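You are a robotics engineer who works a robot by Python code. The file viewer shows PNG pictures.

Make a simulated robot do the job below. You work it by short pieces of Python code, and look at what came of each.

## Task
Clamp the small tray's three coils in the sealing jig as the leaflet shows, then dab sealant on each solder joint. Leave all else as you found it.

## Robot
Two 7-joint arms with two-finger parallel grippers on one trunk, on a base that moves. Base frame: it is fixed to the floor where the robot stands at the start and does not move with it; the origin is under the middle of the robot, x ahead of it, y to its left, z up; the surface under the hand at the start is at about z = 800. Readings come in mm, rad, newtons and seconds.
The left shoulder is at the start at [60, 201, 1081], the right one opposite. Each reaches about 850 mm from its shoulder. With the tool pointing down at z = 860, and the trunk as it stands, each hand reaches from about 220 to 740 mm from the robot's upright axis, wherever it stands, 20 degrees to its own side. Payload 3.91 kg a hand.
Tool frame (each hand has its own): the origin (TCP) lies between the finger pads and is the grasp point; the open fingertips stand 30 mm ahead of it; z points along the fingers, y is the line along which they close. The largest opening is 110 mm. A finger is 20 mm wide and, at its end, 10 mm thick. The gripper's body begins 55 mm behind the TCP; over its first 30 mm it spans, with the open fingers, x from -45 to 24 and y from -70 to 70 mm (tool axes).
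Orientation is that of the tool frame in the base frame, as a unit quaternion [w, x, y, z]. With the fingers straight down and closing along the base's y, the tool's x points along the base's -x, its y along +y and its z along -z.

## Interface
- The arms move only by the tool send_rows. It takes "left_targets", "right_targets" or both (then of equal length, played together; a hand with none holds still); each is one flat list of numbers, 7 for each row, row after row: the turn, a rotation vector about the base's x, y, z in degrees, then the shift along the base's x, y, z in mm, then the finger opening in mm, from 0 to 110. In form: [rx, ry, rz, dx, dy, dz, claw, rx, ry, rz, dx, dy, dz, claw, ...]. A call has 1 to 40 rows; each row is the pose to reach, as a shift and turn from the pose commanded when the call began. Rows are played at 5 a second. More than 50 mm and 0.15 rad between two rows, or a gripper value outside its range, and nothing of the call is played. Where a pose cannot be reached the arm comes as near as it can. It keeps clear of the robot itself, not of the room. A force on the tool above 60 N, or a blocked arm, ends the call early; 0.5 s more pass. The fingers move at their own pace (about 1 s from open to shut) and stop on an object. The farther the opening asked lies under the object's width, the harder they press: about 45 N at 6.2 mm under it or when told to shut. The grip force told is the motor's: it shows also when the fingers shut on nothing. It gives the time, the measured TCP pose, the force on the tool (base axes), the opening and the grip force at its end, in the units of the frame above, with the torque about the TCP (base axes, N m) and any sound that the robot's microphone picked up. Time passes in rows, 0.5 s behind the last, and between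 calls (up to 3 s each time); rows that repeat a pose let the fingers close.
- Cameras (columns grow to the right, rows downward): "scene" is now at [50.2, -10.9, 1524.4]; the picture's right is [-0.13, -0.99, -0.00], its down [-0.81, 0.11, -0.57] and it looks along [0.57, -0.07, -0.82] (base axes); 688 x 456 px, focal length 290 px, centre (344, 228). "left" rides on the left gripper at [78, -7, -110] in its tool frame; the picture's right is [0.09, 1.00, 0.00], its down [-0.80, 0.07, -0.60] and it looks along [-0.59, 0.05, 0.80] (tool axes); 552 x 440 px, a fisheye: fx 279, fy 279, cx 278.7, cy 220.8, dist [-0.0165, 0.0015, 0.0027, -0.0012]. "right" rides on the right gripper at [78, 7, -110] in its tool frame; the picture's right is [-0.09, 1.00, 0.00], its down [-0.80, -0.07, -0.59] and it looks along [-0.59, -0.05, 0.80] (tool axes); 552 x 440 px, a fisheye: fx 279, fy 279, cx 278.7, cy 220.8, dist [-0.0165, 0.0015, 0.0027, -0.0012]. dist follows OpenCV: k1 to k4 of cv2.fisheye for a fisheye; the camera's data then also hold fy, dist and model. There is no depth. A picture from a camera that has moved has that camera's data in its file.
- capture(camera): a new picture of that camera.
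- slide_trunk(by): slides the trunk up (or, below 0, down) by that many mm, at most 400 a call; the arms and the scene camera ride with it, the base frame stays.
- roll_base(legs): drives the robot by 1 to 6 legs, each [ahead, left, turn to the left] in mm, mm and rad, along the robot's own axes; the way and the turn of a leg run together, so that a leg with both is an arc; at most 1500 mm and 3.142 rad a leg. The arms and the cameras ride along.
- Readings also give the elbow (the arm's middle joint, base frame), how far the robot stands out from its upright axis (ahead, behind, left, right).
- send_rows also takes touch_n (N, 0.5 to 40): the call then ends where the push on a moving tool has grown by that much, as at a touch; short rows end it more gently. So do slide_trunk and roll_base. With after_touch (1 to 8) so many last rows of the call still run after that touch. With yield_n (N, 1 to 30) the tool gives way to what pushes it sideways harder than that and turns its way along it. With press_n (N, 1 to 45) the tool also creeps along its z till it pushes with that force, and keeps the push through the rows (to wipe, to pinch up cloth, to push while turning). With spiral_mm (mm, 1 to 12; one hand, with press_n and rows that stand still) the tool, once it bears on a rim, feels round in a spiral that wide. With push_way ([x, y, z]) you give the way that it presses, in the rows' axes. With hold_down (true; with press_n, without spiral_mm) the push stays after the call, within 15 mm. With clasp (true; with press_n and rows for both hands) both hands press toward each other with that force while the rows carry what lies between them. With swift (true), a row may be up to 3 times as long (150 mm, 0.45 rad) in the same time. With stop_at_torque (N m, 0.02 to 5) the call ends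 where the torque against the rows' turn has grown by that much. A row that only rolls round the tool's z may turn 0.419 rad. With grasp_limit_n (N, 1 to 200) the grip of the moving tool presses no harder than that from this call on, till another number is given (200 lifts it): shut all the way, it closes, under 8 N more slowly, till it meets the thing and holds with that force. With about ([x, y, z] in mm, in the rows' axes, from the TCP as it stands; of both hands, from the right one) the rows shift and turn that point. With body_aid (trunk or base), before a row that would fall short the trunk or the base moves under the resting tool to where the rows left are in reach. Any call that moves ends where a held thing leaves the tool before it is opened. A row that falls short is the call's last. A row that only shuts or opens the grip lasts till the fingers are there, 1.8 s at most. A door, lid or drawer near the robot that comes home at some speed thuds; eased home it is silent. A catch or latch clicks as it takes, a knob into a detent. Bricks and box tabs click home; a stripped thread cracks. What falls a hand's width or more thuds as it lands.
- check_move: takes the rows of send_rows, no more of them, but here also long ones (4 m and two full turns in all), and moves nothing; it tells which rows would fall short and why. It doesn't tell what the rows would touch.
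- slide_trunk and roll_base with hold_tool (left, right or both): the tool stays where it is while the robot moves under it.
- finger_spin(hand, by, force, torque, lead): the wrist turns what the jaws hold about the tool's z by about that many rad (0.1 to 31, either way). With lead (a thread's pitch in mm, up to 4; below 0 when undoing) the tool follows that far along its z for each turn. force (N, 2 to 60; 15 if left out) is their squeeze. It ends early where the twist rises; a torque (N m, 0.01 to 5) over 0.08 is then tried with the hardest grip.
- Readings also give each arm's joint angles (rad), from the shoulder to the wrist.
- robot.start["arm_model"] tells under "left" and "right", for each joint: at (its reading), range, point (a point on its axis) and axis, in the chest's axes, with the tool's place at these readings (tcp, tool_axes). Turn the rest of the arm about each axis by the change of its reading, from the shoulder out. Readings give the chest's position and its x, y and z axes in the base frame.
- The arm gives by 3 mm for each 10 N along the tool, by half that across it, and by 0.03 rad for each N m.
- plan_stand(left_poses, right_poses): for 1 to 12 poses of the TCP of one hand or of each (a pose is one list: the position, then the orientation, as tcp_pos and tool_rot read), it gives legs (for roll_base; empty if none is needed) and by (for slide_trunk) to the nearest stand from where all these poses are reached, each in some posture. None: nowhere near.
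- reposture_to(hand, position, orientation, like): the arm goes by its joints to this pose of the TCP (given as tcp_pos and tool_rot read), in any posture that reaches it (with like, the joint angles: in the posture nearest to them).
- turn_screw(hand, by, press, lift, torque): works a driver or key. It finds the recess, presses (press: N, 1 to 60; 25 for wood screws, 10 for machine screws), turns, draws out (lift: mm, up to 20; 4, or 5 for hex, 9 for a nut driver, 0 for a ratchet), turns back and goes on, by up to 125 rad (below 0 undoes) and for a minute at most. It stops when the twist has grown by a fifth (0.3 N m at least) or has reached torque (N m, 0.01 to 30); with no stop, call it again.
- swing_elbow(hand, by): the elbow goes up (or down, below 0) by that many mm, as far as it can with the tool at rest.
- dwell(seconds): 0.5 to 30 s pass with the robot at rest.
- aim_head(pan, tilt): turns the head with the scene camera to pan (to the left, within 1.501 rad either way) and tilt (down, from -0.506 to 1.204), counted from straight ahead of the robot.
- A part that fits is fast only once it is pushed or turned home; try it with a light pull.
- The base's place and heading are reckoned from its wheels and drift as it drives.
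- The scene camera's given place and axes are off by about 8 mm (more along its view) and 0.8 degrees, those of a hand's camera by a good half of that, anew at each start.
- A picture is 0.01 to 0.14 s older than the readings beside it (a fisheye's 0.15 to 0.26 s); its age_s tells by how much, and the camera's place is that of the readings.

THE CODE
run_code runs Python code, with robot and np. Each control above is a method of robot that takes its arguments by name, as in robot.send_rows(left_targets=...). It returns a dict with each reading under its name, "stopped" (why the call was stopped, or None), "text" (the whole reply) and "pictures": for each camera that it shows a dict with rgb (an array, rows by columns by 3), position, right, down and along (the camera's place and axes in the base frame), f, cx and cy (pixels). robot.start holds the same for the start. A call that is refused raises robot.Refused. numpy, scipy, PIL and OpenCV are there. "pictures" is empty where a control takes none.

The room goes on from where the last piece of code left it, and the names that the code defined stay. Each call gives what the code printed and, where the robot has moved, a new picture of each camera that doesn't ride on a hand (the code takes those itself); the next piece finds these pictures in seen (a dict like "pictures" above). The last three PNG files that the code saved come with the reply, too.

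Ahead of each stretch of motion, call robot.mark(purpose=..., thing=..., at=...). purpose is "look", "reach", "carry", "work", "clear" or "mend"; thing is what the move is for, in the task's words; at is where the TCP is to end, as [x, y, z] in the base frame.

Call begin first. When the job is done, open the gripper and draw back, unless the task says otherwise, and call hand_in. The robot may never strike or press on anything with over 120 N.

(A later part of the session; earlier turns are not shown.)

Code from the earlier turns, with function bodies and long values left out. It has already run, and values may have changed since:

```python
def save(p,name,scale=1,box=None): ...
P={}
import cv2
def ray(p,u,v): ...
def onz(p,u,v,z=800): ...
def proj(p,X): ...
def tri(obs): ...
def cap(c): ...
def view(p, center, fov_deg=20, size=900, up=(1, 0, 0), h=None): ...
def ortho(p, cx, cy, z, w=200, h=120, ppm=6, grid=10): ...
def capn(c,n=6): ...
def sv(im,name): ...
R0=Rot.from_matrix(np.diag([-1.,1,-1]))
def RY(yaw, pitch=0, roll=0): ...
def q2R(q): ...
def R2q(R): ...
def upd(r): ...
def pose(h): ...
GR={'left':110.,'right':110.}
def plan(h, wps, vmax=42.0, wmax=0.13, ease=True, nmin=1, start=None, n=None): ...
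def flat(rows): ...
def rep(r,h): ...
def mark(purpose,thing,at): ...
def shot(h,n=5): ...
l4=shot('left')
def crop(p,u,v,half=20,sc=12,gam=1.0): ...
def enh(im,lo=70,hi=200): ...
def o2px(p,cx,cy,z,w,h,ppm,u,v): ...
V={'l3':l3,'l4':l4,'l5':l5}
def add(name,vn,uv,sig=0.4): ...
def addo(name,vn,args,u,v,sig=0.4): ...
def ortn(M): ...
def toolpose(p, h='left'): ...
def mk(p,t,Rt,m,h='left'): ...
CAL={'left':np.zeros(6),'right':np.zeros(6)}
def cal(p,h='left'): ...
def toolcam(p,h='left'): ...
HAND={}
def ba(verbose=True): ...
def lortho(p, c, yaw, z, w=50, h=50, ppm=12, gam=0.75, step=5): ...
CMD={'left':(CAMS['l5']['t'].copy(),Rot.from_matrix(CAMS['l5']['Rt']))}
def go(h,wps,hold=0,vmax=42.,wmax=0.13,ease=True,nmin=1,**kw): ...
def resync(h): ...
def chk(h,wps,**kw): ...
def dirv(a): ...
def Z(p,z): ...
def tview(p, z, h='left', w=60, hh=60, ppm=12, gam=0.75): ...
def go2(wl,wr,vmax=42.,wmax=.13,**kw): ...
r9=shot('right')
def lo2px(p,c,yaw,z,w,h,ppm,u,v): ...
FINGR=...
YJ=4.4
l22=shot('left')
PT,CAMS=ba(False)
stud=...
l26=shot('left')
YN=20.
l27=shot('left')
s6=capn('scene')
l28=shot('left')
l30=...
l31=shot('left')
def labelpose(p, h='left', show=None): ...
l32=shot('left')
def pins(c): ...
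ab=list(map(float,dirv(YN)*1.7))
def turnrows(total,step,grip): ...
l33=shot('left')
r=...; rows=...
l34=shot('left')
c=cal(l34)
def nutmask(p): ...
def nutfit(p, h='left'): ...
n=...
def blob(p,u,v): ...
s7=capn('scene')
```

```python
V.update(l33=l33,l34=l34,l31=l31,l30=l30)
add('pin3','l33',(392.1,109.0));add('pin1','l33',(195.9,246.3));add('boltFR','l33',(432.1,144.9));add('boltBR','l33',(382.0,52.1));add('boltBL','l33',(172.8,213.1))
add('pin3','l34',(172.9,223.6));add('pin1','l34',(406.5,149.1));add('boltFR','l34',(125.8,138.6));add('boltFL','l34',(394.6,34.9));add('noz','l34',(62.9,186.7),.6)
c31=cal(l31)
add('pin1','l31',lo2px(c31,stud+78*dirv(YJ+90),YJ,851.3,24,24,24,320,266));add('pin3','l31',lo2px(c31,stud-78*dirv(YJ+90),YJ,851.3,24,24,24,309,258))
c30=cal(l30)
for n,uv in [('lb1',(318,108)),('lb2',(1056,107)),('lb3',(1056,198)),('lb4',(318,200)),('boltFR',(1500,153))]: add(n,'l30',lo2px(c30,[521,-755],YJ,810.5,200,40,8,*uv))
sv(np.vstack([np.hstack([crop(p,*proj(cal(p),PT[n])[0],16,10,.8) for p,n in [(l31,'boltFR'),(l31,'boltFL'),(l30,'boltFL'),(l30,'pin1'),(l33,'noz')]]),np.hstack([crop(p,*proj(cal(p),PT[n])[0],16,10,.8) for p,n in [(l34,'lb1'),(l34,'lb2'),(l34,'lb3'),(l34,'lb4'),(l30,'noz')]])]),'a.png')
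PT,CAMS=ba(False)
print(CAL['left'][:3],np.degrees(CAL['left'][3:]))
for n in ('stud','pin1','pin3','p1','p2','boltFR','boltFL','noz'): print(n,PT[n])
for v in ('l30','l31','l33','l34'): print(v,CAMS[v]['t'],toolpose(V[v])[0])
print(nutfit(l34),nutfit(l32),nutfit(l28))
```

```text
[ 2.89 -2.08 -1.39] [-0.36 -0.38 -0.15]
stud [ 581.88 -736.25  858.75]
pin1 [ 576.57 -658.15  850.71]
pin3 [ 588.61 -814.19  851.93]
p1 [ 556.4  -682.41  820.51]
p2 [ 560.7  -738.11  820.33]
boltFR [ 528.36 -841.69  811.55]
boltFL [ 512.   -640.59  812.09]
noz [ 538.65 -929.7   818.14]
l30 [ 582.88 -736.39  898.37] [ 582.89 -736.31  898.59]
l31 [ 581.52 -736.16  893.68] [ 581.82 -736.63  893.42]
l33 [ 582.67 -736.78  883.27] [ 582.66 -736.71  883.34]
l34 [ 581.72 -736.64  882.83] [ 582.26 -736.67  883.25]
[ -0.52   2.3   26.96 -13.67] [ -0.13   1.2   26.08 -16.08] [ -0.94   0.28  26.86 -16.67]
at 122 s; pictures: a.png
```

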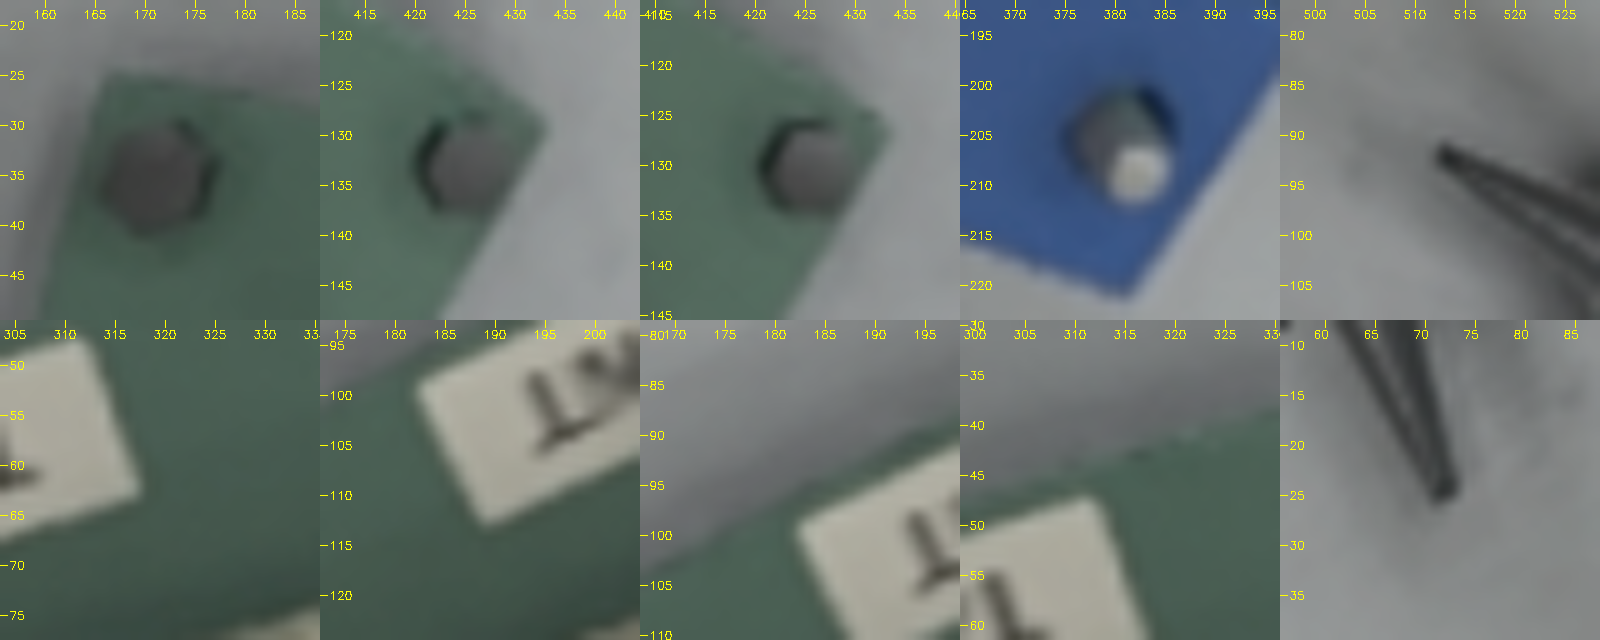

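```python
mark("work","brass nut on the stud",[581.9,-736.2,880])
r=upd(robot.finger_spin(hand='left',by=12.6,force=20,torque=0.3,lead=1.0));rep(r,'left');resync('left')
l35=shot('left');c=cal(l35);print(c['t'],nutfit(l35))
save(l35,'l.png',2);sv(tview(l35,22.3,gam=.9),'b.png')
```

```text
left t 161.4 pos [ 581.7 -735.4  882.2] yaw 157.7 zaxis [-0.004, 0.001, -1.0] F [-0.9, -1.3, -0.4] M [-0.04, 0.01, -0.01] w 41.1 gf 0.0 stopped None
   ['fingers rolled: 12.601', 'strokes: 5']
[ 582.27 -735.98  882.56] [  0.12   0.63  26.63 -13.5 ]
at 161 s; pictures: scene, l.png, b.png
```

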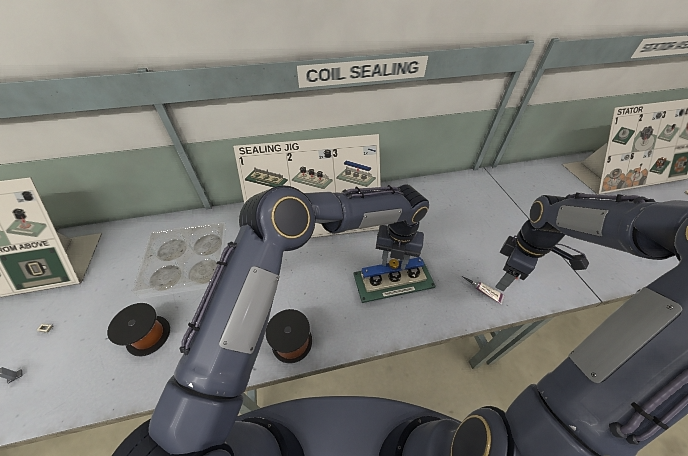

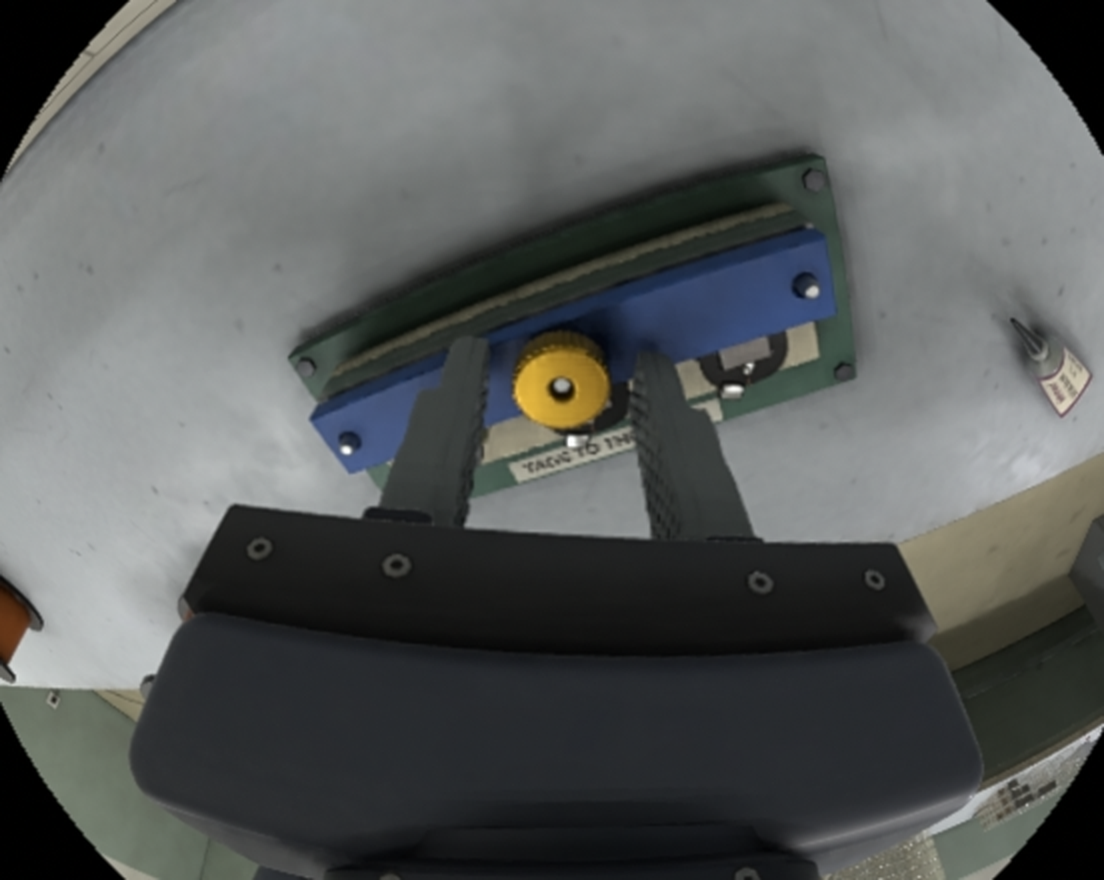

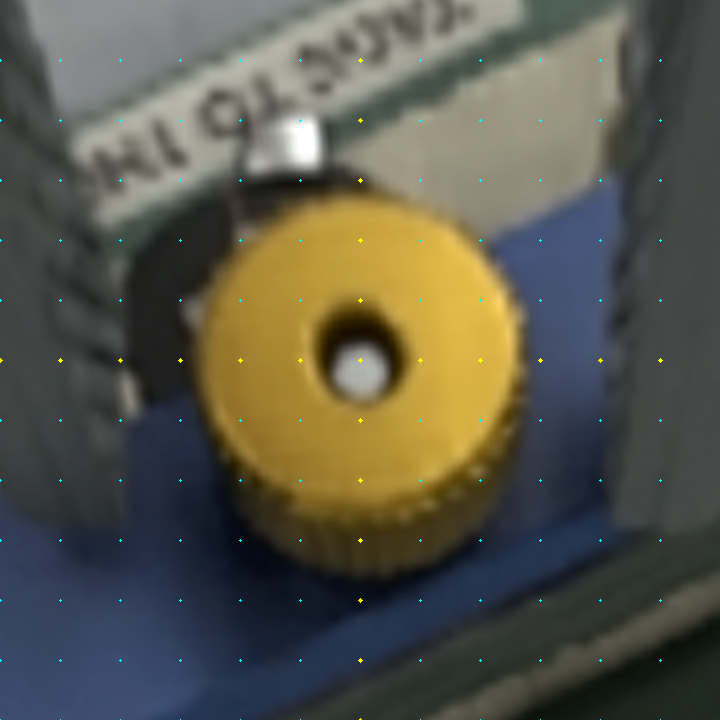

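```python
r=upd(robot.finger_spin(hand='left',by=25,force=20,torque=0.3,lead=1.0));rep(r,'left');resync('left')
l36=shot('left');c=cal(l36);print(c['t'],nutfit(l36))
save(l36,'l.png',2);sv(tview(l36,22.3,gam=.9),'b.png')
```

```text
left t 229.8 pos [ 583.4 -736.5  879.6] yaw -87.5 zaxis [-0.007, 0.013, -1.0] F [0.7, -0.3, -0.9] M [-0.02, 0.0, -0.01] w 40.7 gf 0.0 stopped the twist at the wrist rose to the torque asked for
   ['fingers rolled: 13.666', 'strokes: 7', 'stopped: the twist at the wrist rose to the torque asked for']
[ 583.47 -736.52  880.22] [  0.24   0.14  27.39 -13.67]
at 230 s; pictures: scene, l.png, b.png
```

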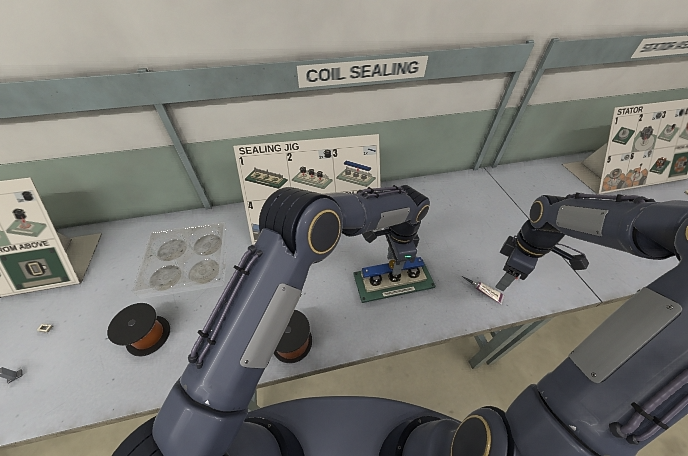

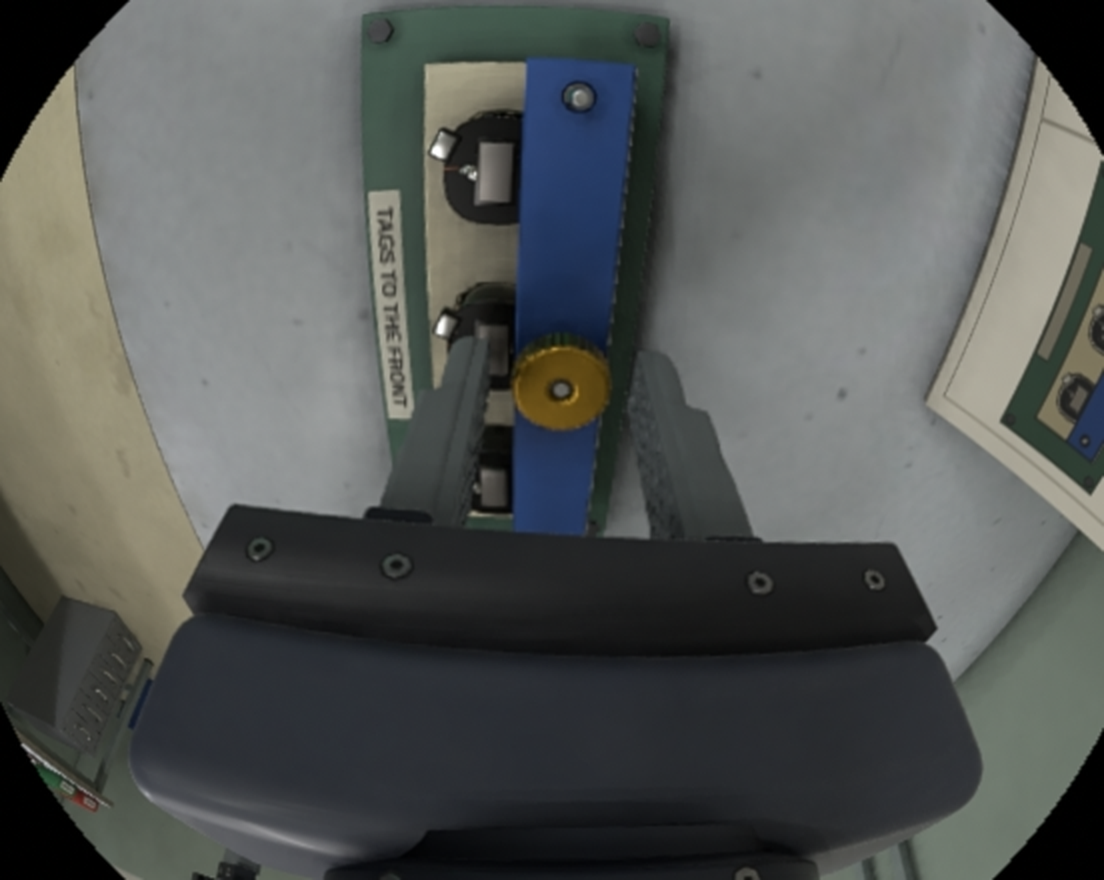

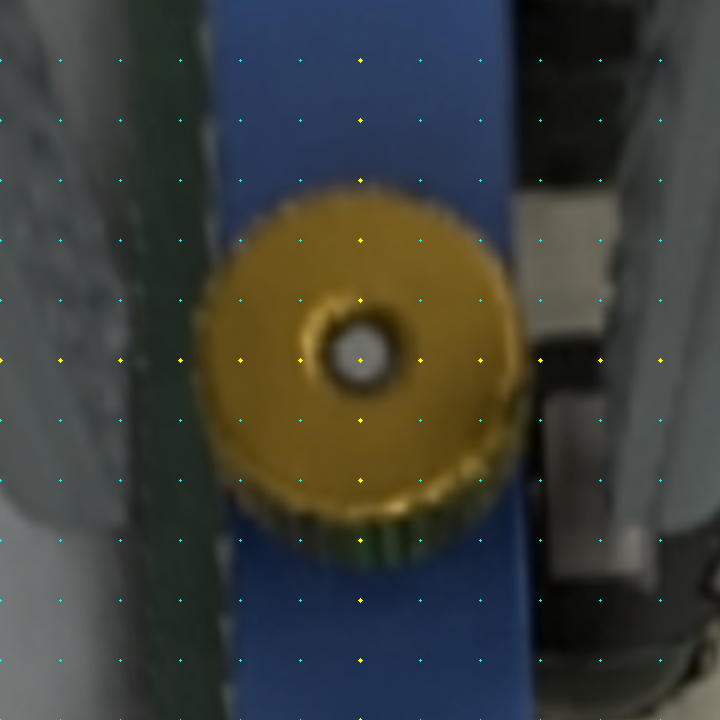

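```python
cr=CAMS['r9']
sv(np.hstack([lortho(cr,[495,-977],47,z,w=60,h=140,ppm=8,step=10,gam=1) for z in (802,811.5)]),'a.png')
pc=[Z(PT['p1'],0),Z(PT['p2'],0),Z(2*PT['p2']-PT['p1'],0)]
rows=[]
for q in (CAMS['l31'],CAMS['l34'],cal(l26)):
    rows.append(np.hstack([lortho(q,p_,YJ,838.5,w=36,h=30,ppm=14,gam=.8) for p_ in pc]))
sv(np.vstack(rows),'b.png')
```

```text
at 230 s; pictures: a.png, b.png
```

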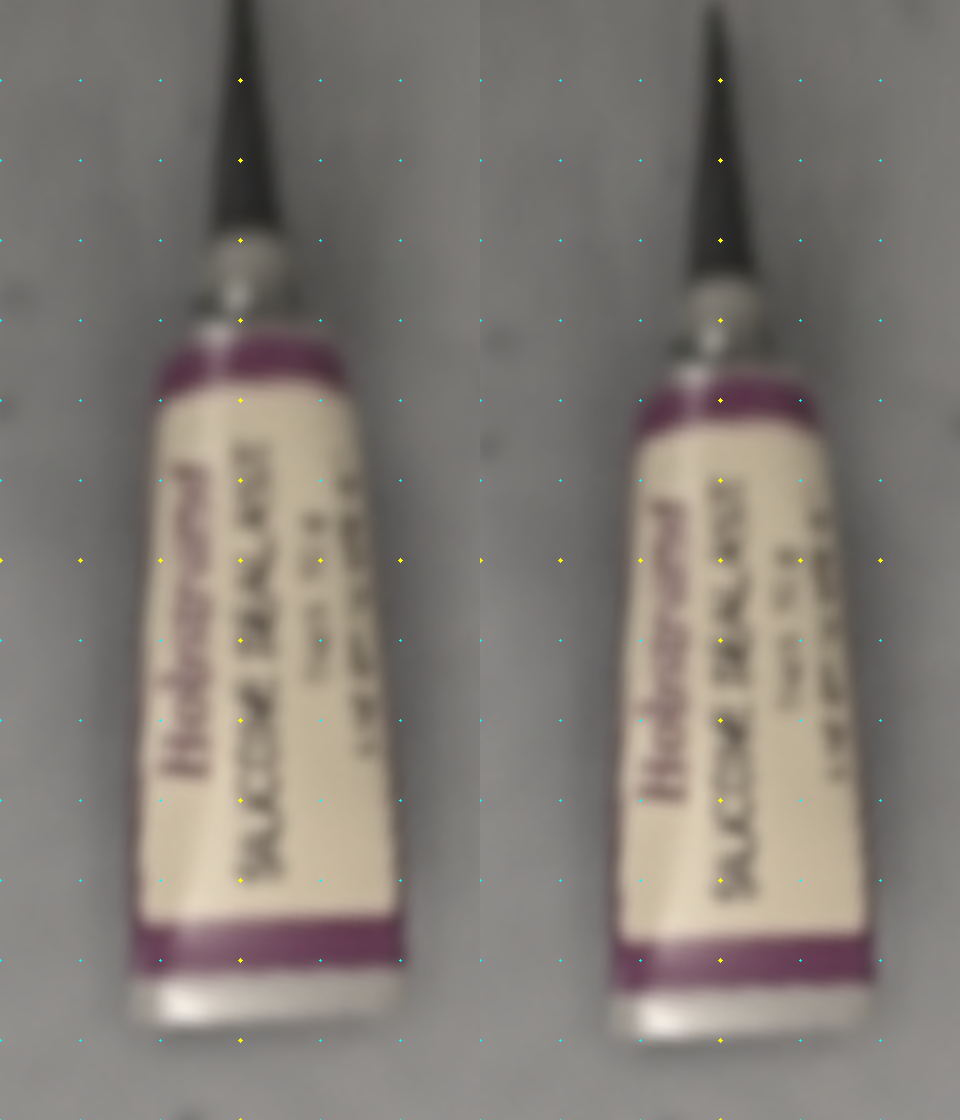

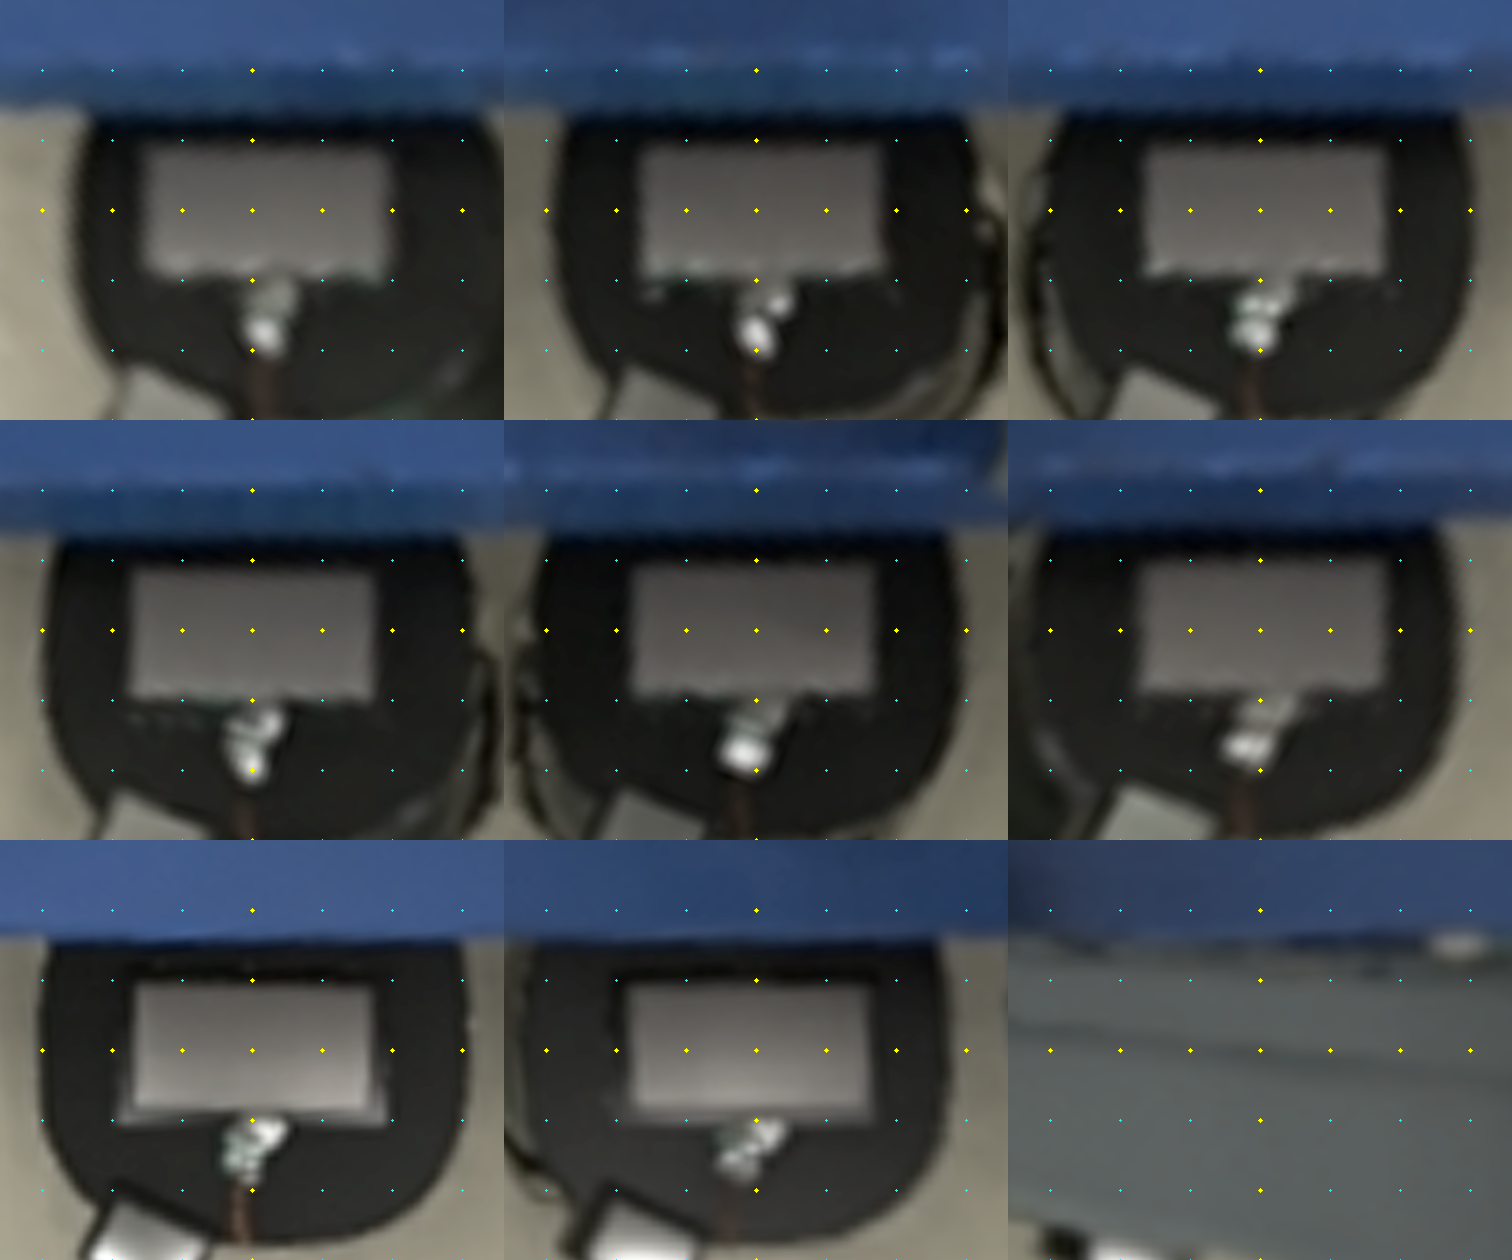

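```python
J=[Z(p_-7*dirv(YJ)+0.2*dirv(YJ-90),838.) for p_ in pc];print(J)
YT=48.8;tip0=PT['noz'].copy();tail0=np.array([458.2,-1021.6,802.])
ax=(tip0-tail0)/np.linalg.norm(tip0-tail0);gp=tip0-79.5*ax;print(gp)
gT=Z(gp-10.7*dirv(YT),832.3);RT=RY(YT,33)
preT=gT-RT.apply([0,0,32])
CMD['left']=(np.array([582.5,-736.3,879.5]),pose('left')[1]);GR['left']=41
CMD['right']=(CMD['right'][0]+[-0.8,0.9,0],CMD['right'][1])
WL=[([582.5,-736.3,903],RY(-87.5),41),([588,-700,918],RY(-66,0,-6),30),([598,-625,905],RY(-12,0,-28),12),([600,-603,878],RY(0,0,-35),8)]
WR=[(preT,RT,44)]
chk('left',WL);chk('right',WR+[(gT,RT,44)])
for j in J:
    Rd=RY(YT,-14.5);chk('right',[(j-Rd.apply([-67.6,0,60.6]),Rd,44)])
mark("reach","sealant tube",gT)
r=go2(WL,WR)
l37=shot('left');r37=shot('right')
save(l37,'l.png',2);save(r37,'r.png',2)
sv(view(cal(l37),[562,-738,840],34,1200,up=(0,0,1),h=800)['rgb'],'a.png')
```

```text
[array([ 549.44, -683.15,  838.  ]), array([ 553.74, -738.85,  838.  ]), array([ 558.04, -794.55,  838.  ])]
[ 486.74 -989.    807.72]
15 rows
every row is in reach
7 rows
every row is in reach
9 rows
right hand would fall short: row 6, 7, 8, 9 (row 6: the arm would meet the other arm; short by 15.0 mm and 0.017 rad; the last pose is in reach with the trunk moved by -250.0 mm; with body_aid the robot looks for a place from which the rows are in reach)
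7 rows
right hand would fall short: row 5, 6, 7 (row 5: the arm would meet the other arm; short by 6.0 mm and 0.0 rad; the last pose is in reach with the trunk moved by -200.0 mm; with body_aid the robot looks for a place from which the rows are in reach)
6 rows
right hand would fall short: row 6 (row 6: the arm would meet the other arm; short by 9.0 mm and 0.017 rad; the last pose is in reach with the trunk moved by -50.0 mm; with body_aid the robot looks for a place from which the rows are in reach)
left t 233.1 pos [ 598.8 -602.6  878.1] yaw 0.2 zaxis [0.005, -0.569, -0.823] F [0.3, 0.0, 0.1] M [0.01, 0.0, -0.01] w 9.7 gf 0.1 stopped None
   ["left joints allow a turn about the tool's z of: [4.014, -3.491]", "right joints allow a turn about the tool's z of: [5.585, -1.92]"]
   meas-cmd [-1.2  0.4  0.1] [ 0.34 -0.15  0.29]
right t 233.1 pos [  467.5 -1009.9   860.1] yaw 48.7 zaxis [0.359, 0.411, -0.838] F [0.5, 0.3, 0.1] M [0.0, -0.01, 0.03] w 44.4 gf 0.1 stopped None
   ["left joints allow a turn about the tool's z of: [4.014, -3.491]", "right joints allow a turn about the tool's z of: [5.585, -1.92]"]
   meas-cmd [-0.71  0.26  0.96] [ 0.12  0.   -0.09]
at 233 s; pictures: scene, l.png, r.png, a.png
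```

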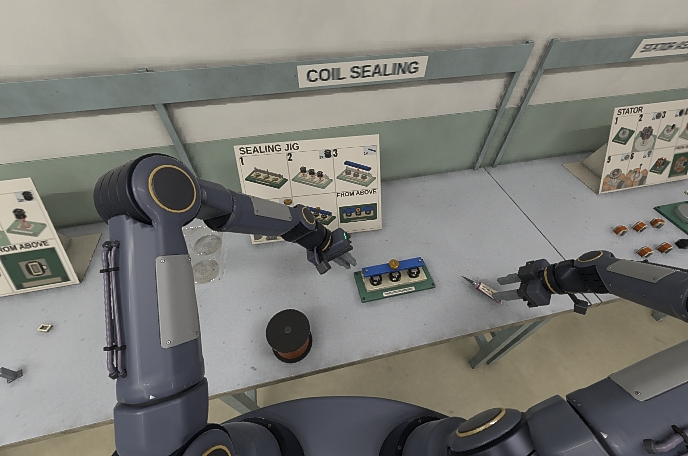

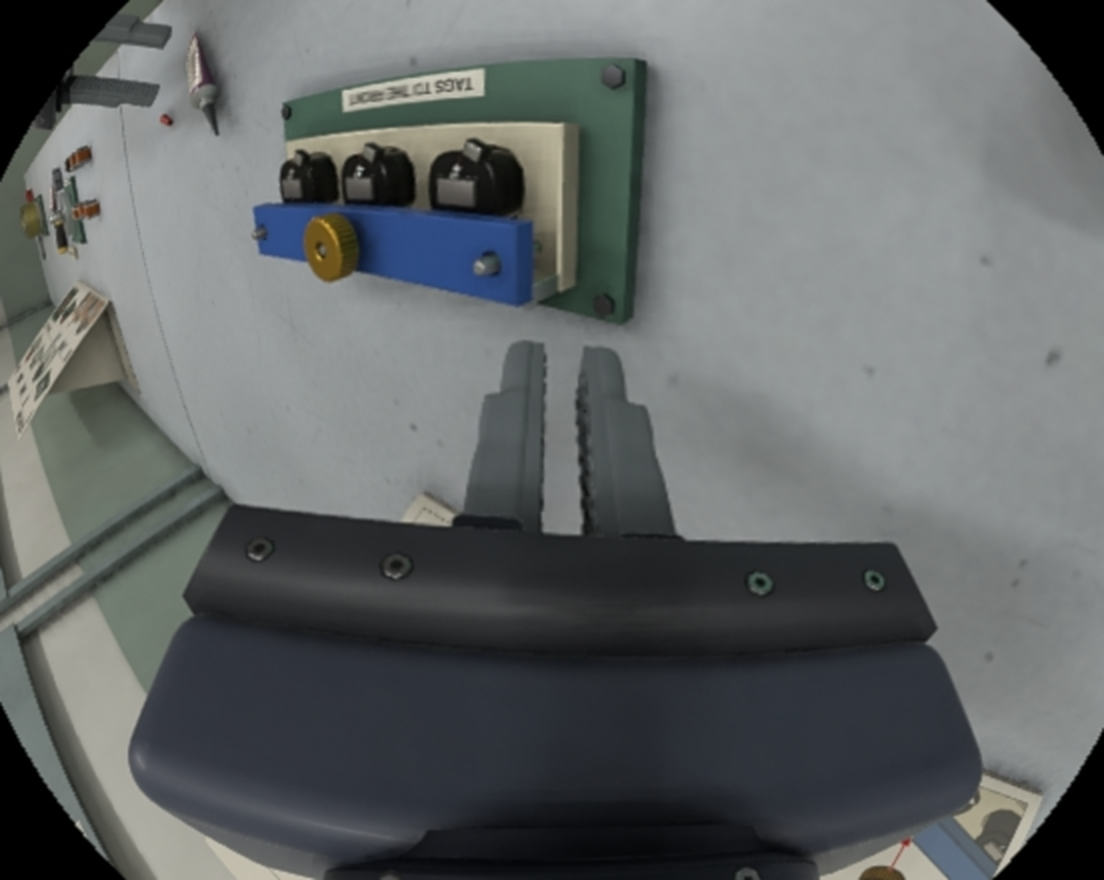

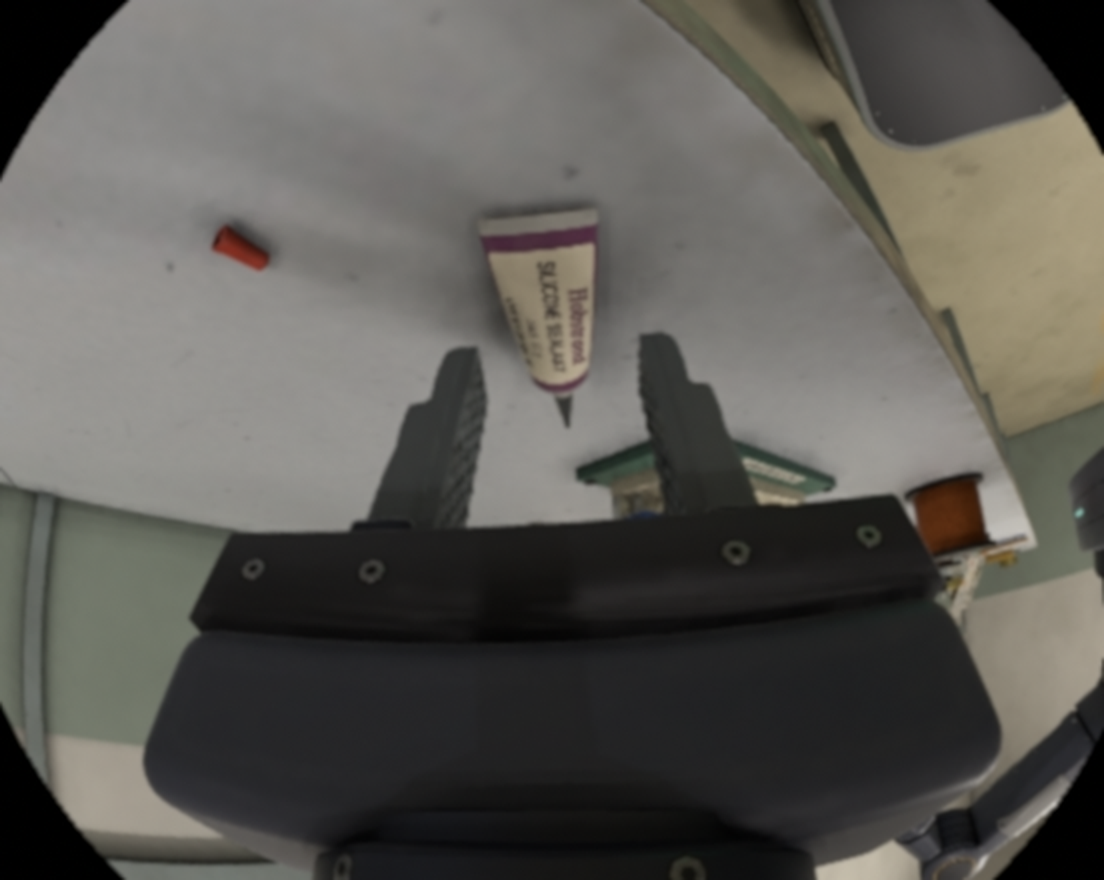

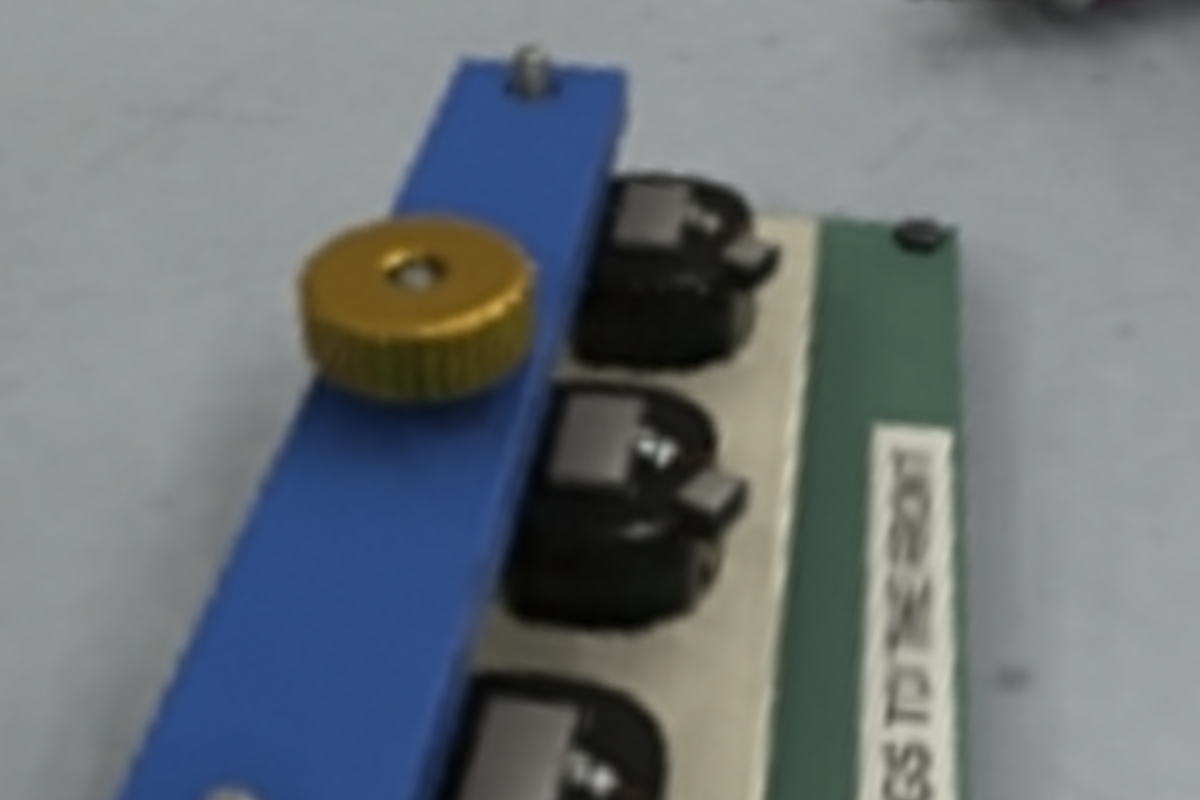

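```python
sv(np.vstack([np.hstack([crop(p,u/2,v/2,16,10,.8) for p,u,v in [(l37,613,76),(l37,603,304),(l37,287,110),(l37,484,265),(l37,259,234)]]),
 np.hstack([crop(p,u/2,v/2,16,10,.8) for p,u,v in [(l37,484,82),(l37,343,100),(l37,520,224),(l37,517,302),(l37,216,128)]]),
 np.hstack([crop(p,u/2,v/2,16,10,.8) for p,u,v in [(l30,797,388),(l30,766,440),(l30,318,226),(l30,305,295),(l37,255,212)]]),
 np.hstack([crop(p,u/2,v/2,16,10,.8) for p,u,v in [(r37,568,422),(r37,570,172),(r37,170,267),(r9,270,242),(l37,258,250)]])]),'a.png')
sv(crop(l37,166,124,22,20,.8),'b.png')
```

```text
at 233 s; pictures: a.png, b.png
```

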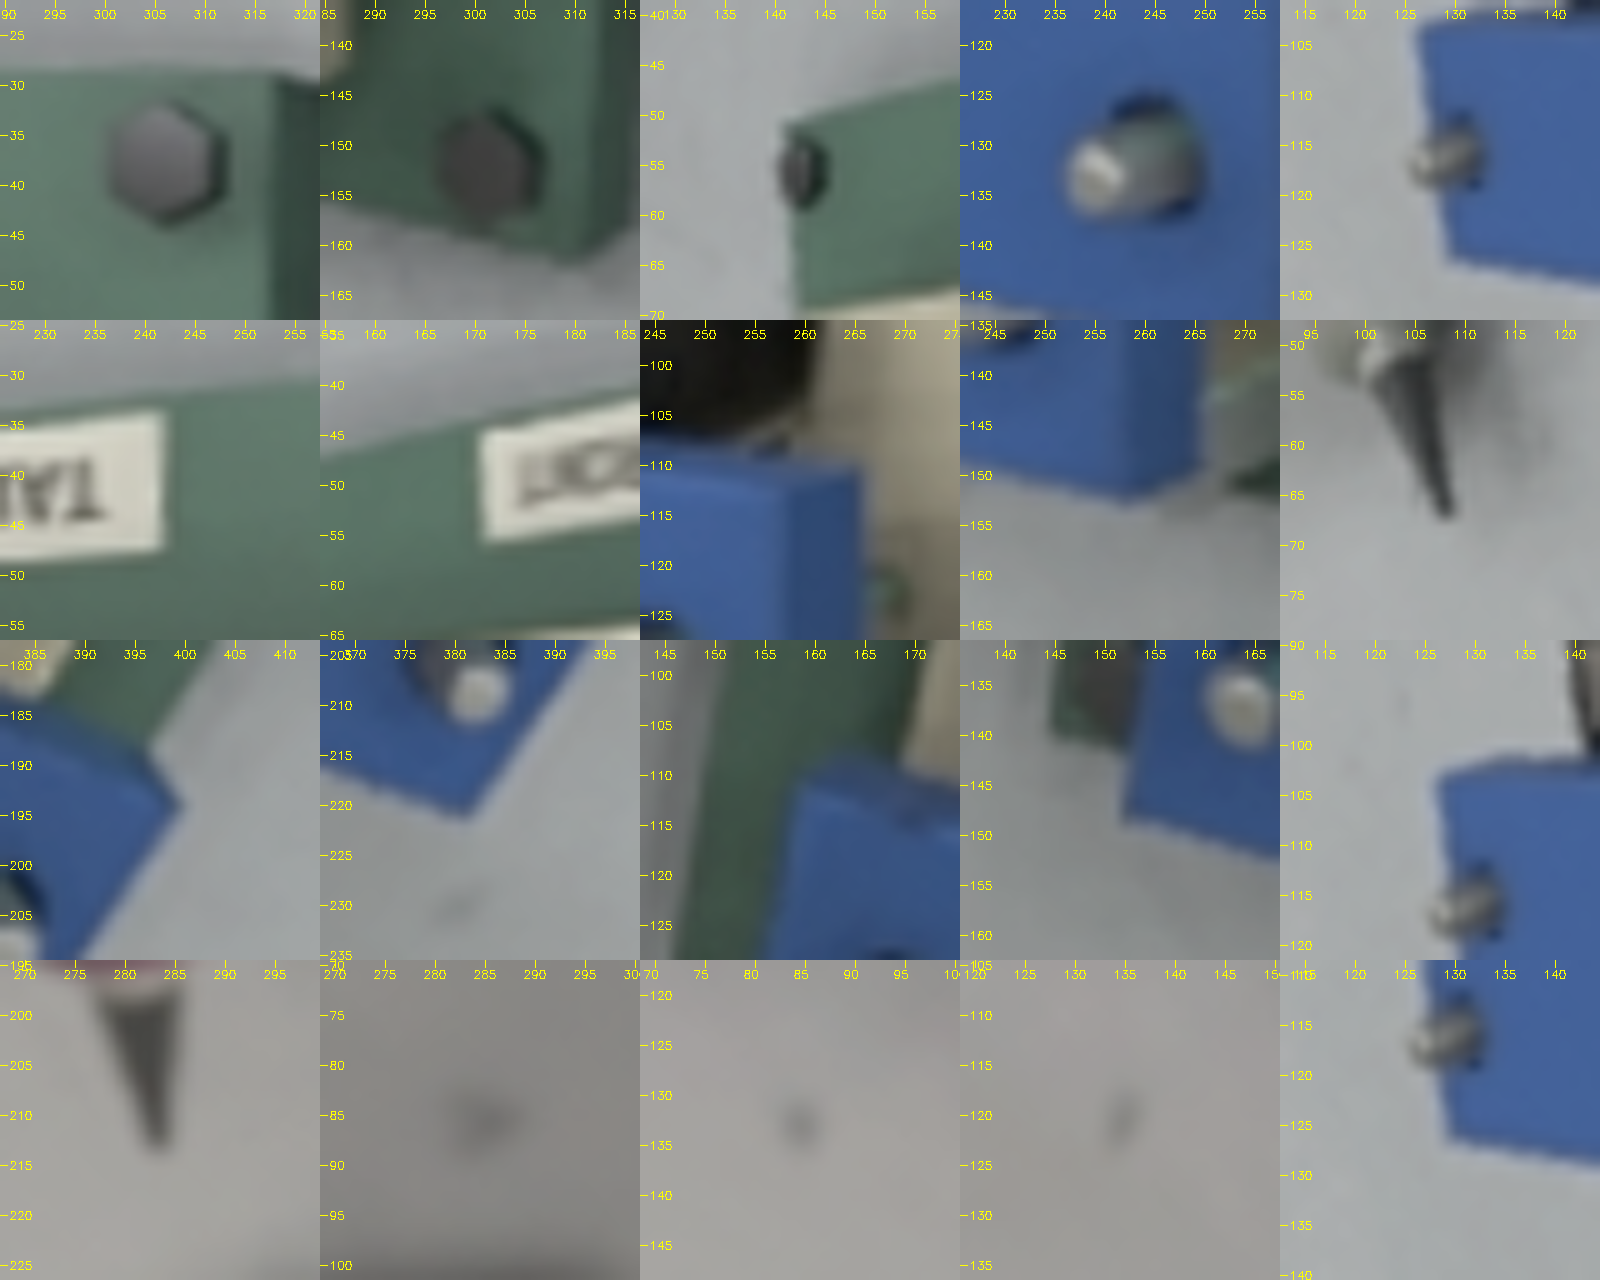

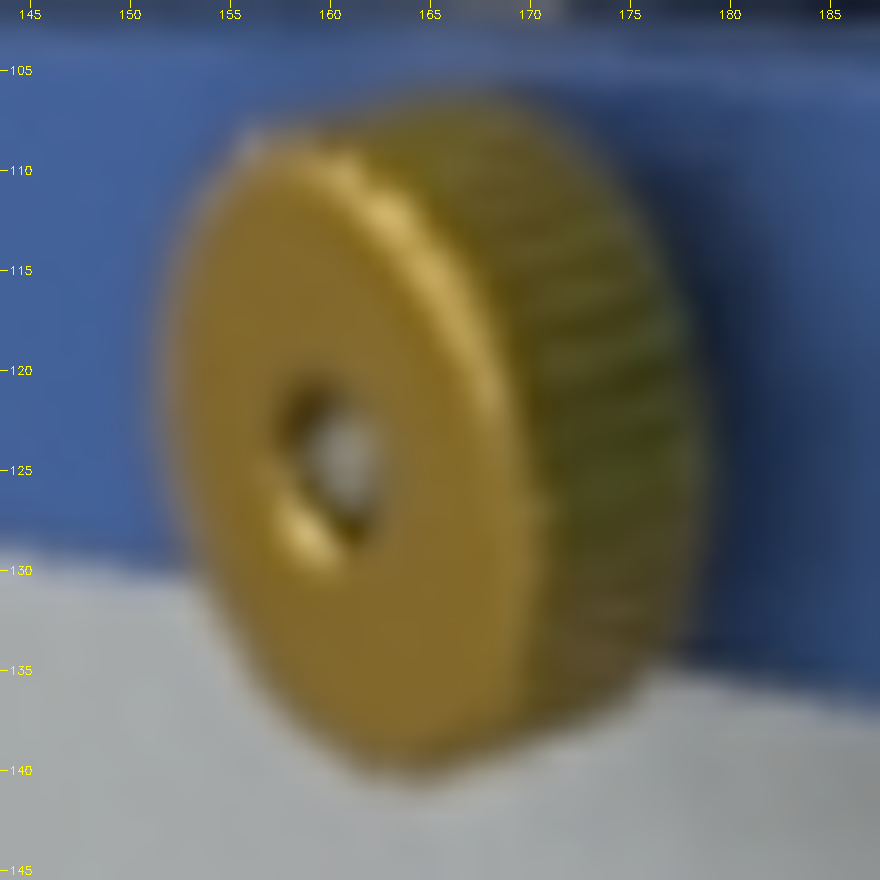

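```python
V.update(l37=l37,r37=r37);HAND['r37']='right'
for n,uv in dict(boltFL=(305.4,37.6),boltBL=(300.5,151.7),boltFR=(141.9,55.6),pin1=(238.3,133.3),pin3=(126.7,117.4),lb4=(241.9,33.5),lb1=(241.9,47.4),lb3=(170.6,44.6),lb2=(170.8,55.9),noz=(108.4,67.2),stud=(160.9,124.3),
   kFL=(258.2,112.3),kBL=(258.3,153.2),kFR=(126.1,103.0),kBR=(129.3,126.8)).items(): add(n,'l37',uv)
for n,uv in dict(kFL=(400.0,194.0),kBL=(381.4,221.8),kFR=(158.4,110.5),kBR=(151.6,149.0),boltFL=(425.9,130.4),pin1=(382.0,209.2),pin3=(163.9,137.4),noz=(72.1,25.3)).items(): add(n,'l30',uv)
add('boltFR','l31',(170.4,35.6));add('boltFL','l31',(425.7,133.2));add('noz','l33',(512.2,91.8),.6)
add('noz','r37',(283.3,213.4),.5);add('spotT2','r37',(284.6,85.8),.6);add('spotT3','r37',(84.5,133.2),.5);add('spotT3','r9',(134.9,120.6),.5)
FINGR+=[]
PT,CAMS=ba(False)
for h in CAL: print(CAL[h][:3],np.degrees(CAL[h][3:]))
for n in ('stud','pin1','pin3','kFL','kBL','kFR','kBR','p1','p2','noz','spotT2','spotT3'): print(n,PT[n])
c=CAMS['l37'];im=crop(l37,166,124,22,20,.8)
zb=np.mean([PT[k][2] for k in('kFL','kBL','kFR','kBR')]);print('bar top',zb)
st=PT['stud'];th=np.radians(np.arange(0,360,5))
for z,R_,col in [(zb,13.3,(255,0,0)),(zb+12,13.3,(0,255,255))]:
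    for u,v in proj(c,np.c_[st[0]+R_*np.cos(th),st[1]+R_*np.sin(th),np.full(len(th),z)]):
        cv2.circle(im,(int((u-144+.5)*20),int((v-102+.5)*20)),2,col,-1)
sv(im,'b.png')
cr=CAMS['r37'];print(cr['t'],CMD['right'][0])
sv(lortho(cr,gp,YT,807.7,w=70,h=120,ppm=8,step=5,gam=1),'a.png')
```

```text
[ 1.   -2.26 -0.71] [-0.4   0.18 -0.2 ]
[ 0.87 -0.65 -2.45] [ 0.07 -0.01 -0.13]
stud [ 582.9  -736.12  856.53]
pin1 [ 576.52 -658.35  849.46]
pin3 [ 588.64 -813.7   850.73]
kFL [ 561.66 -648.59  842.98]
kBL [ 588.71 -646.53  842.93]
kFR [ 575.86 -824.34  843.39]
kBR [ 603.16 -822.03  843.77]
p1 [ 556.69 -682.25  818.71]
p2 [ 561.11 -738.08  818.3 ]
noz [ 539.11 -930.1   816.92]
spotT2 [  442.75 -1025.09   799.6 ]
spotT3 [  548.2  -1107.96   799.37]
bar top 843.266247161029
[  466.52 -1009.49   860.35] [  468.21 -1010.16   859.14]
at 233 s; pictures: b.png, a.png
```

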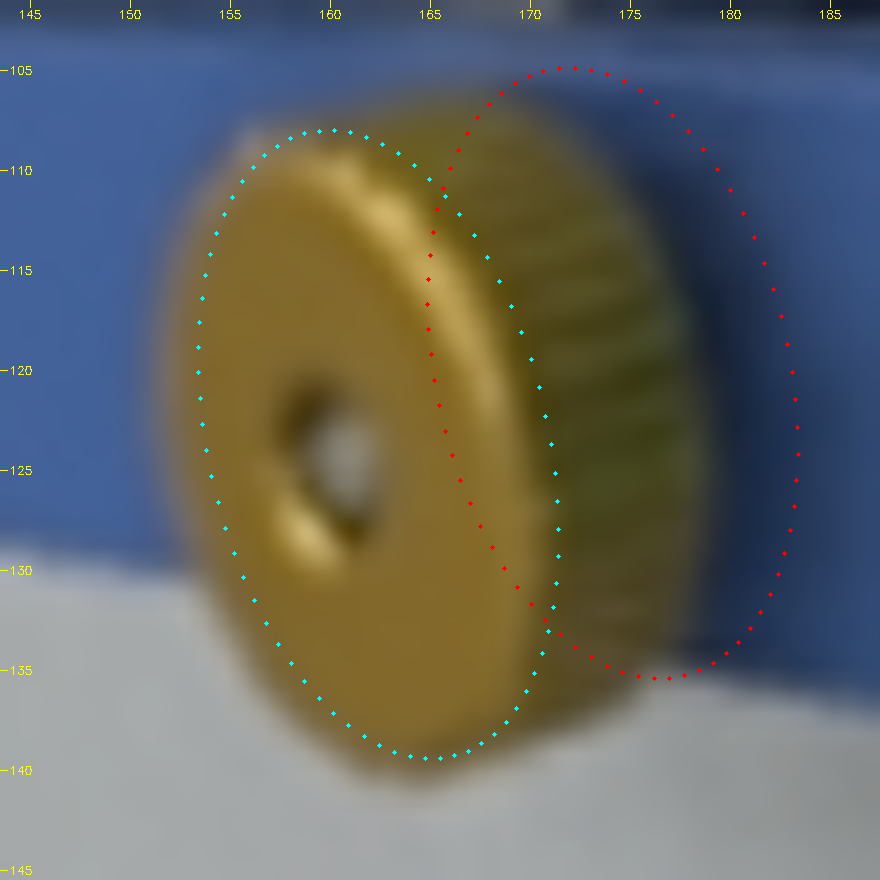

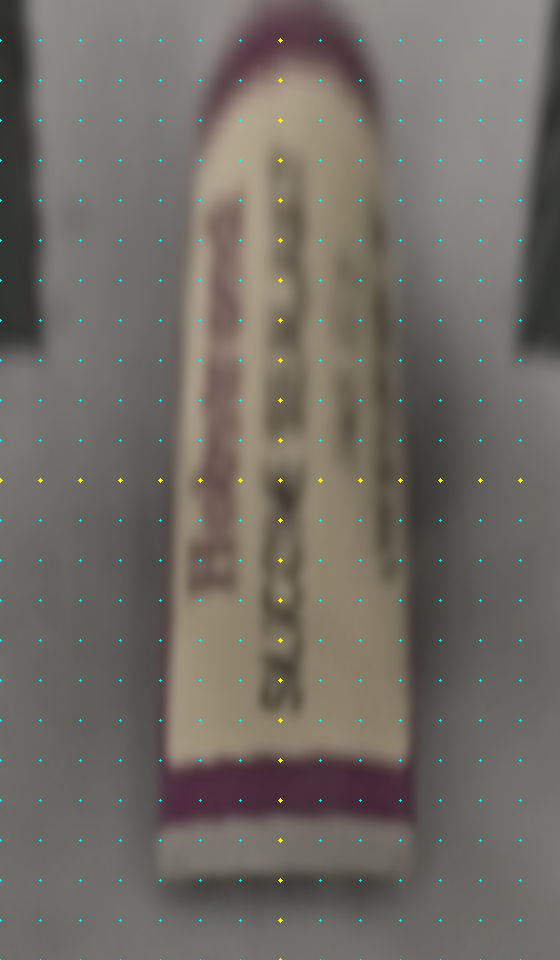

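```python
sv(np.hstack([crop(l4,491,305,14,28,.9),crop(l28,281,190,35,11,.9)[:784][:, :770] if False else cv2.resize(crop(l28,281,190,35,11,.9),(784,784))]),'a.png')
sv(np.hstack([crop(l27,273,172,28,14,.9),cv2.resize(crop(P['left'],445,133,16,24,.9),(784,784))]),'b.png')
c=CAMS['l37']
for k,uv in [('kFL',(265.8,110.3)),('kBL',(266.0,149.6))]:
    zs=np.arange(825,845,.1);e=np.linalg.norm(proj(c,np.c_[np.full(len(zs),PT[k][0]),np.full(len(zs),PT[k][1]),zs])-uv,axis=1);print(k,PT[k][2]-zs[e.argmin()],e.min())
sv(view(cal(l22),onz(cal(l22),493,303,880),12,700,up=(0,0,1))['rgb'],'c.png')
```

```text
kFL 7.775454518802576 0.16291001608127206
kBL 8.531580460290684 0.3635441570278365
at 233 s; pictures: a.png, b.png, c.png
```

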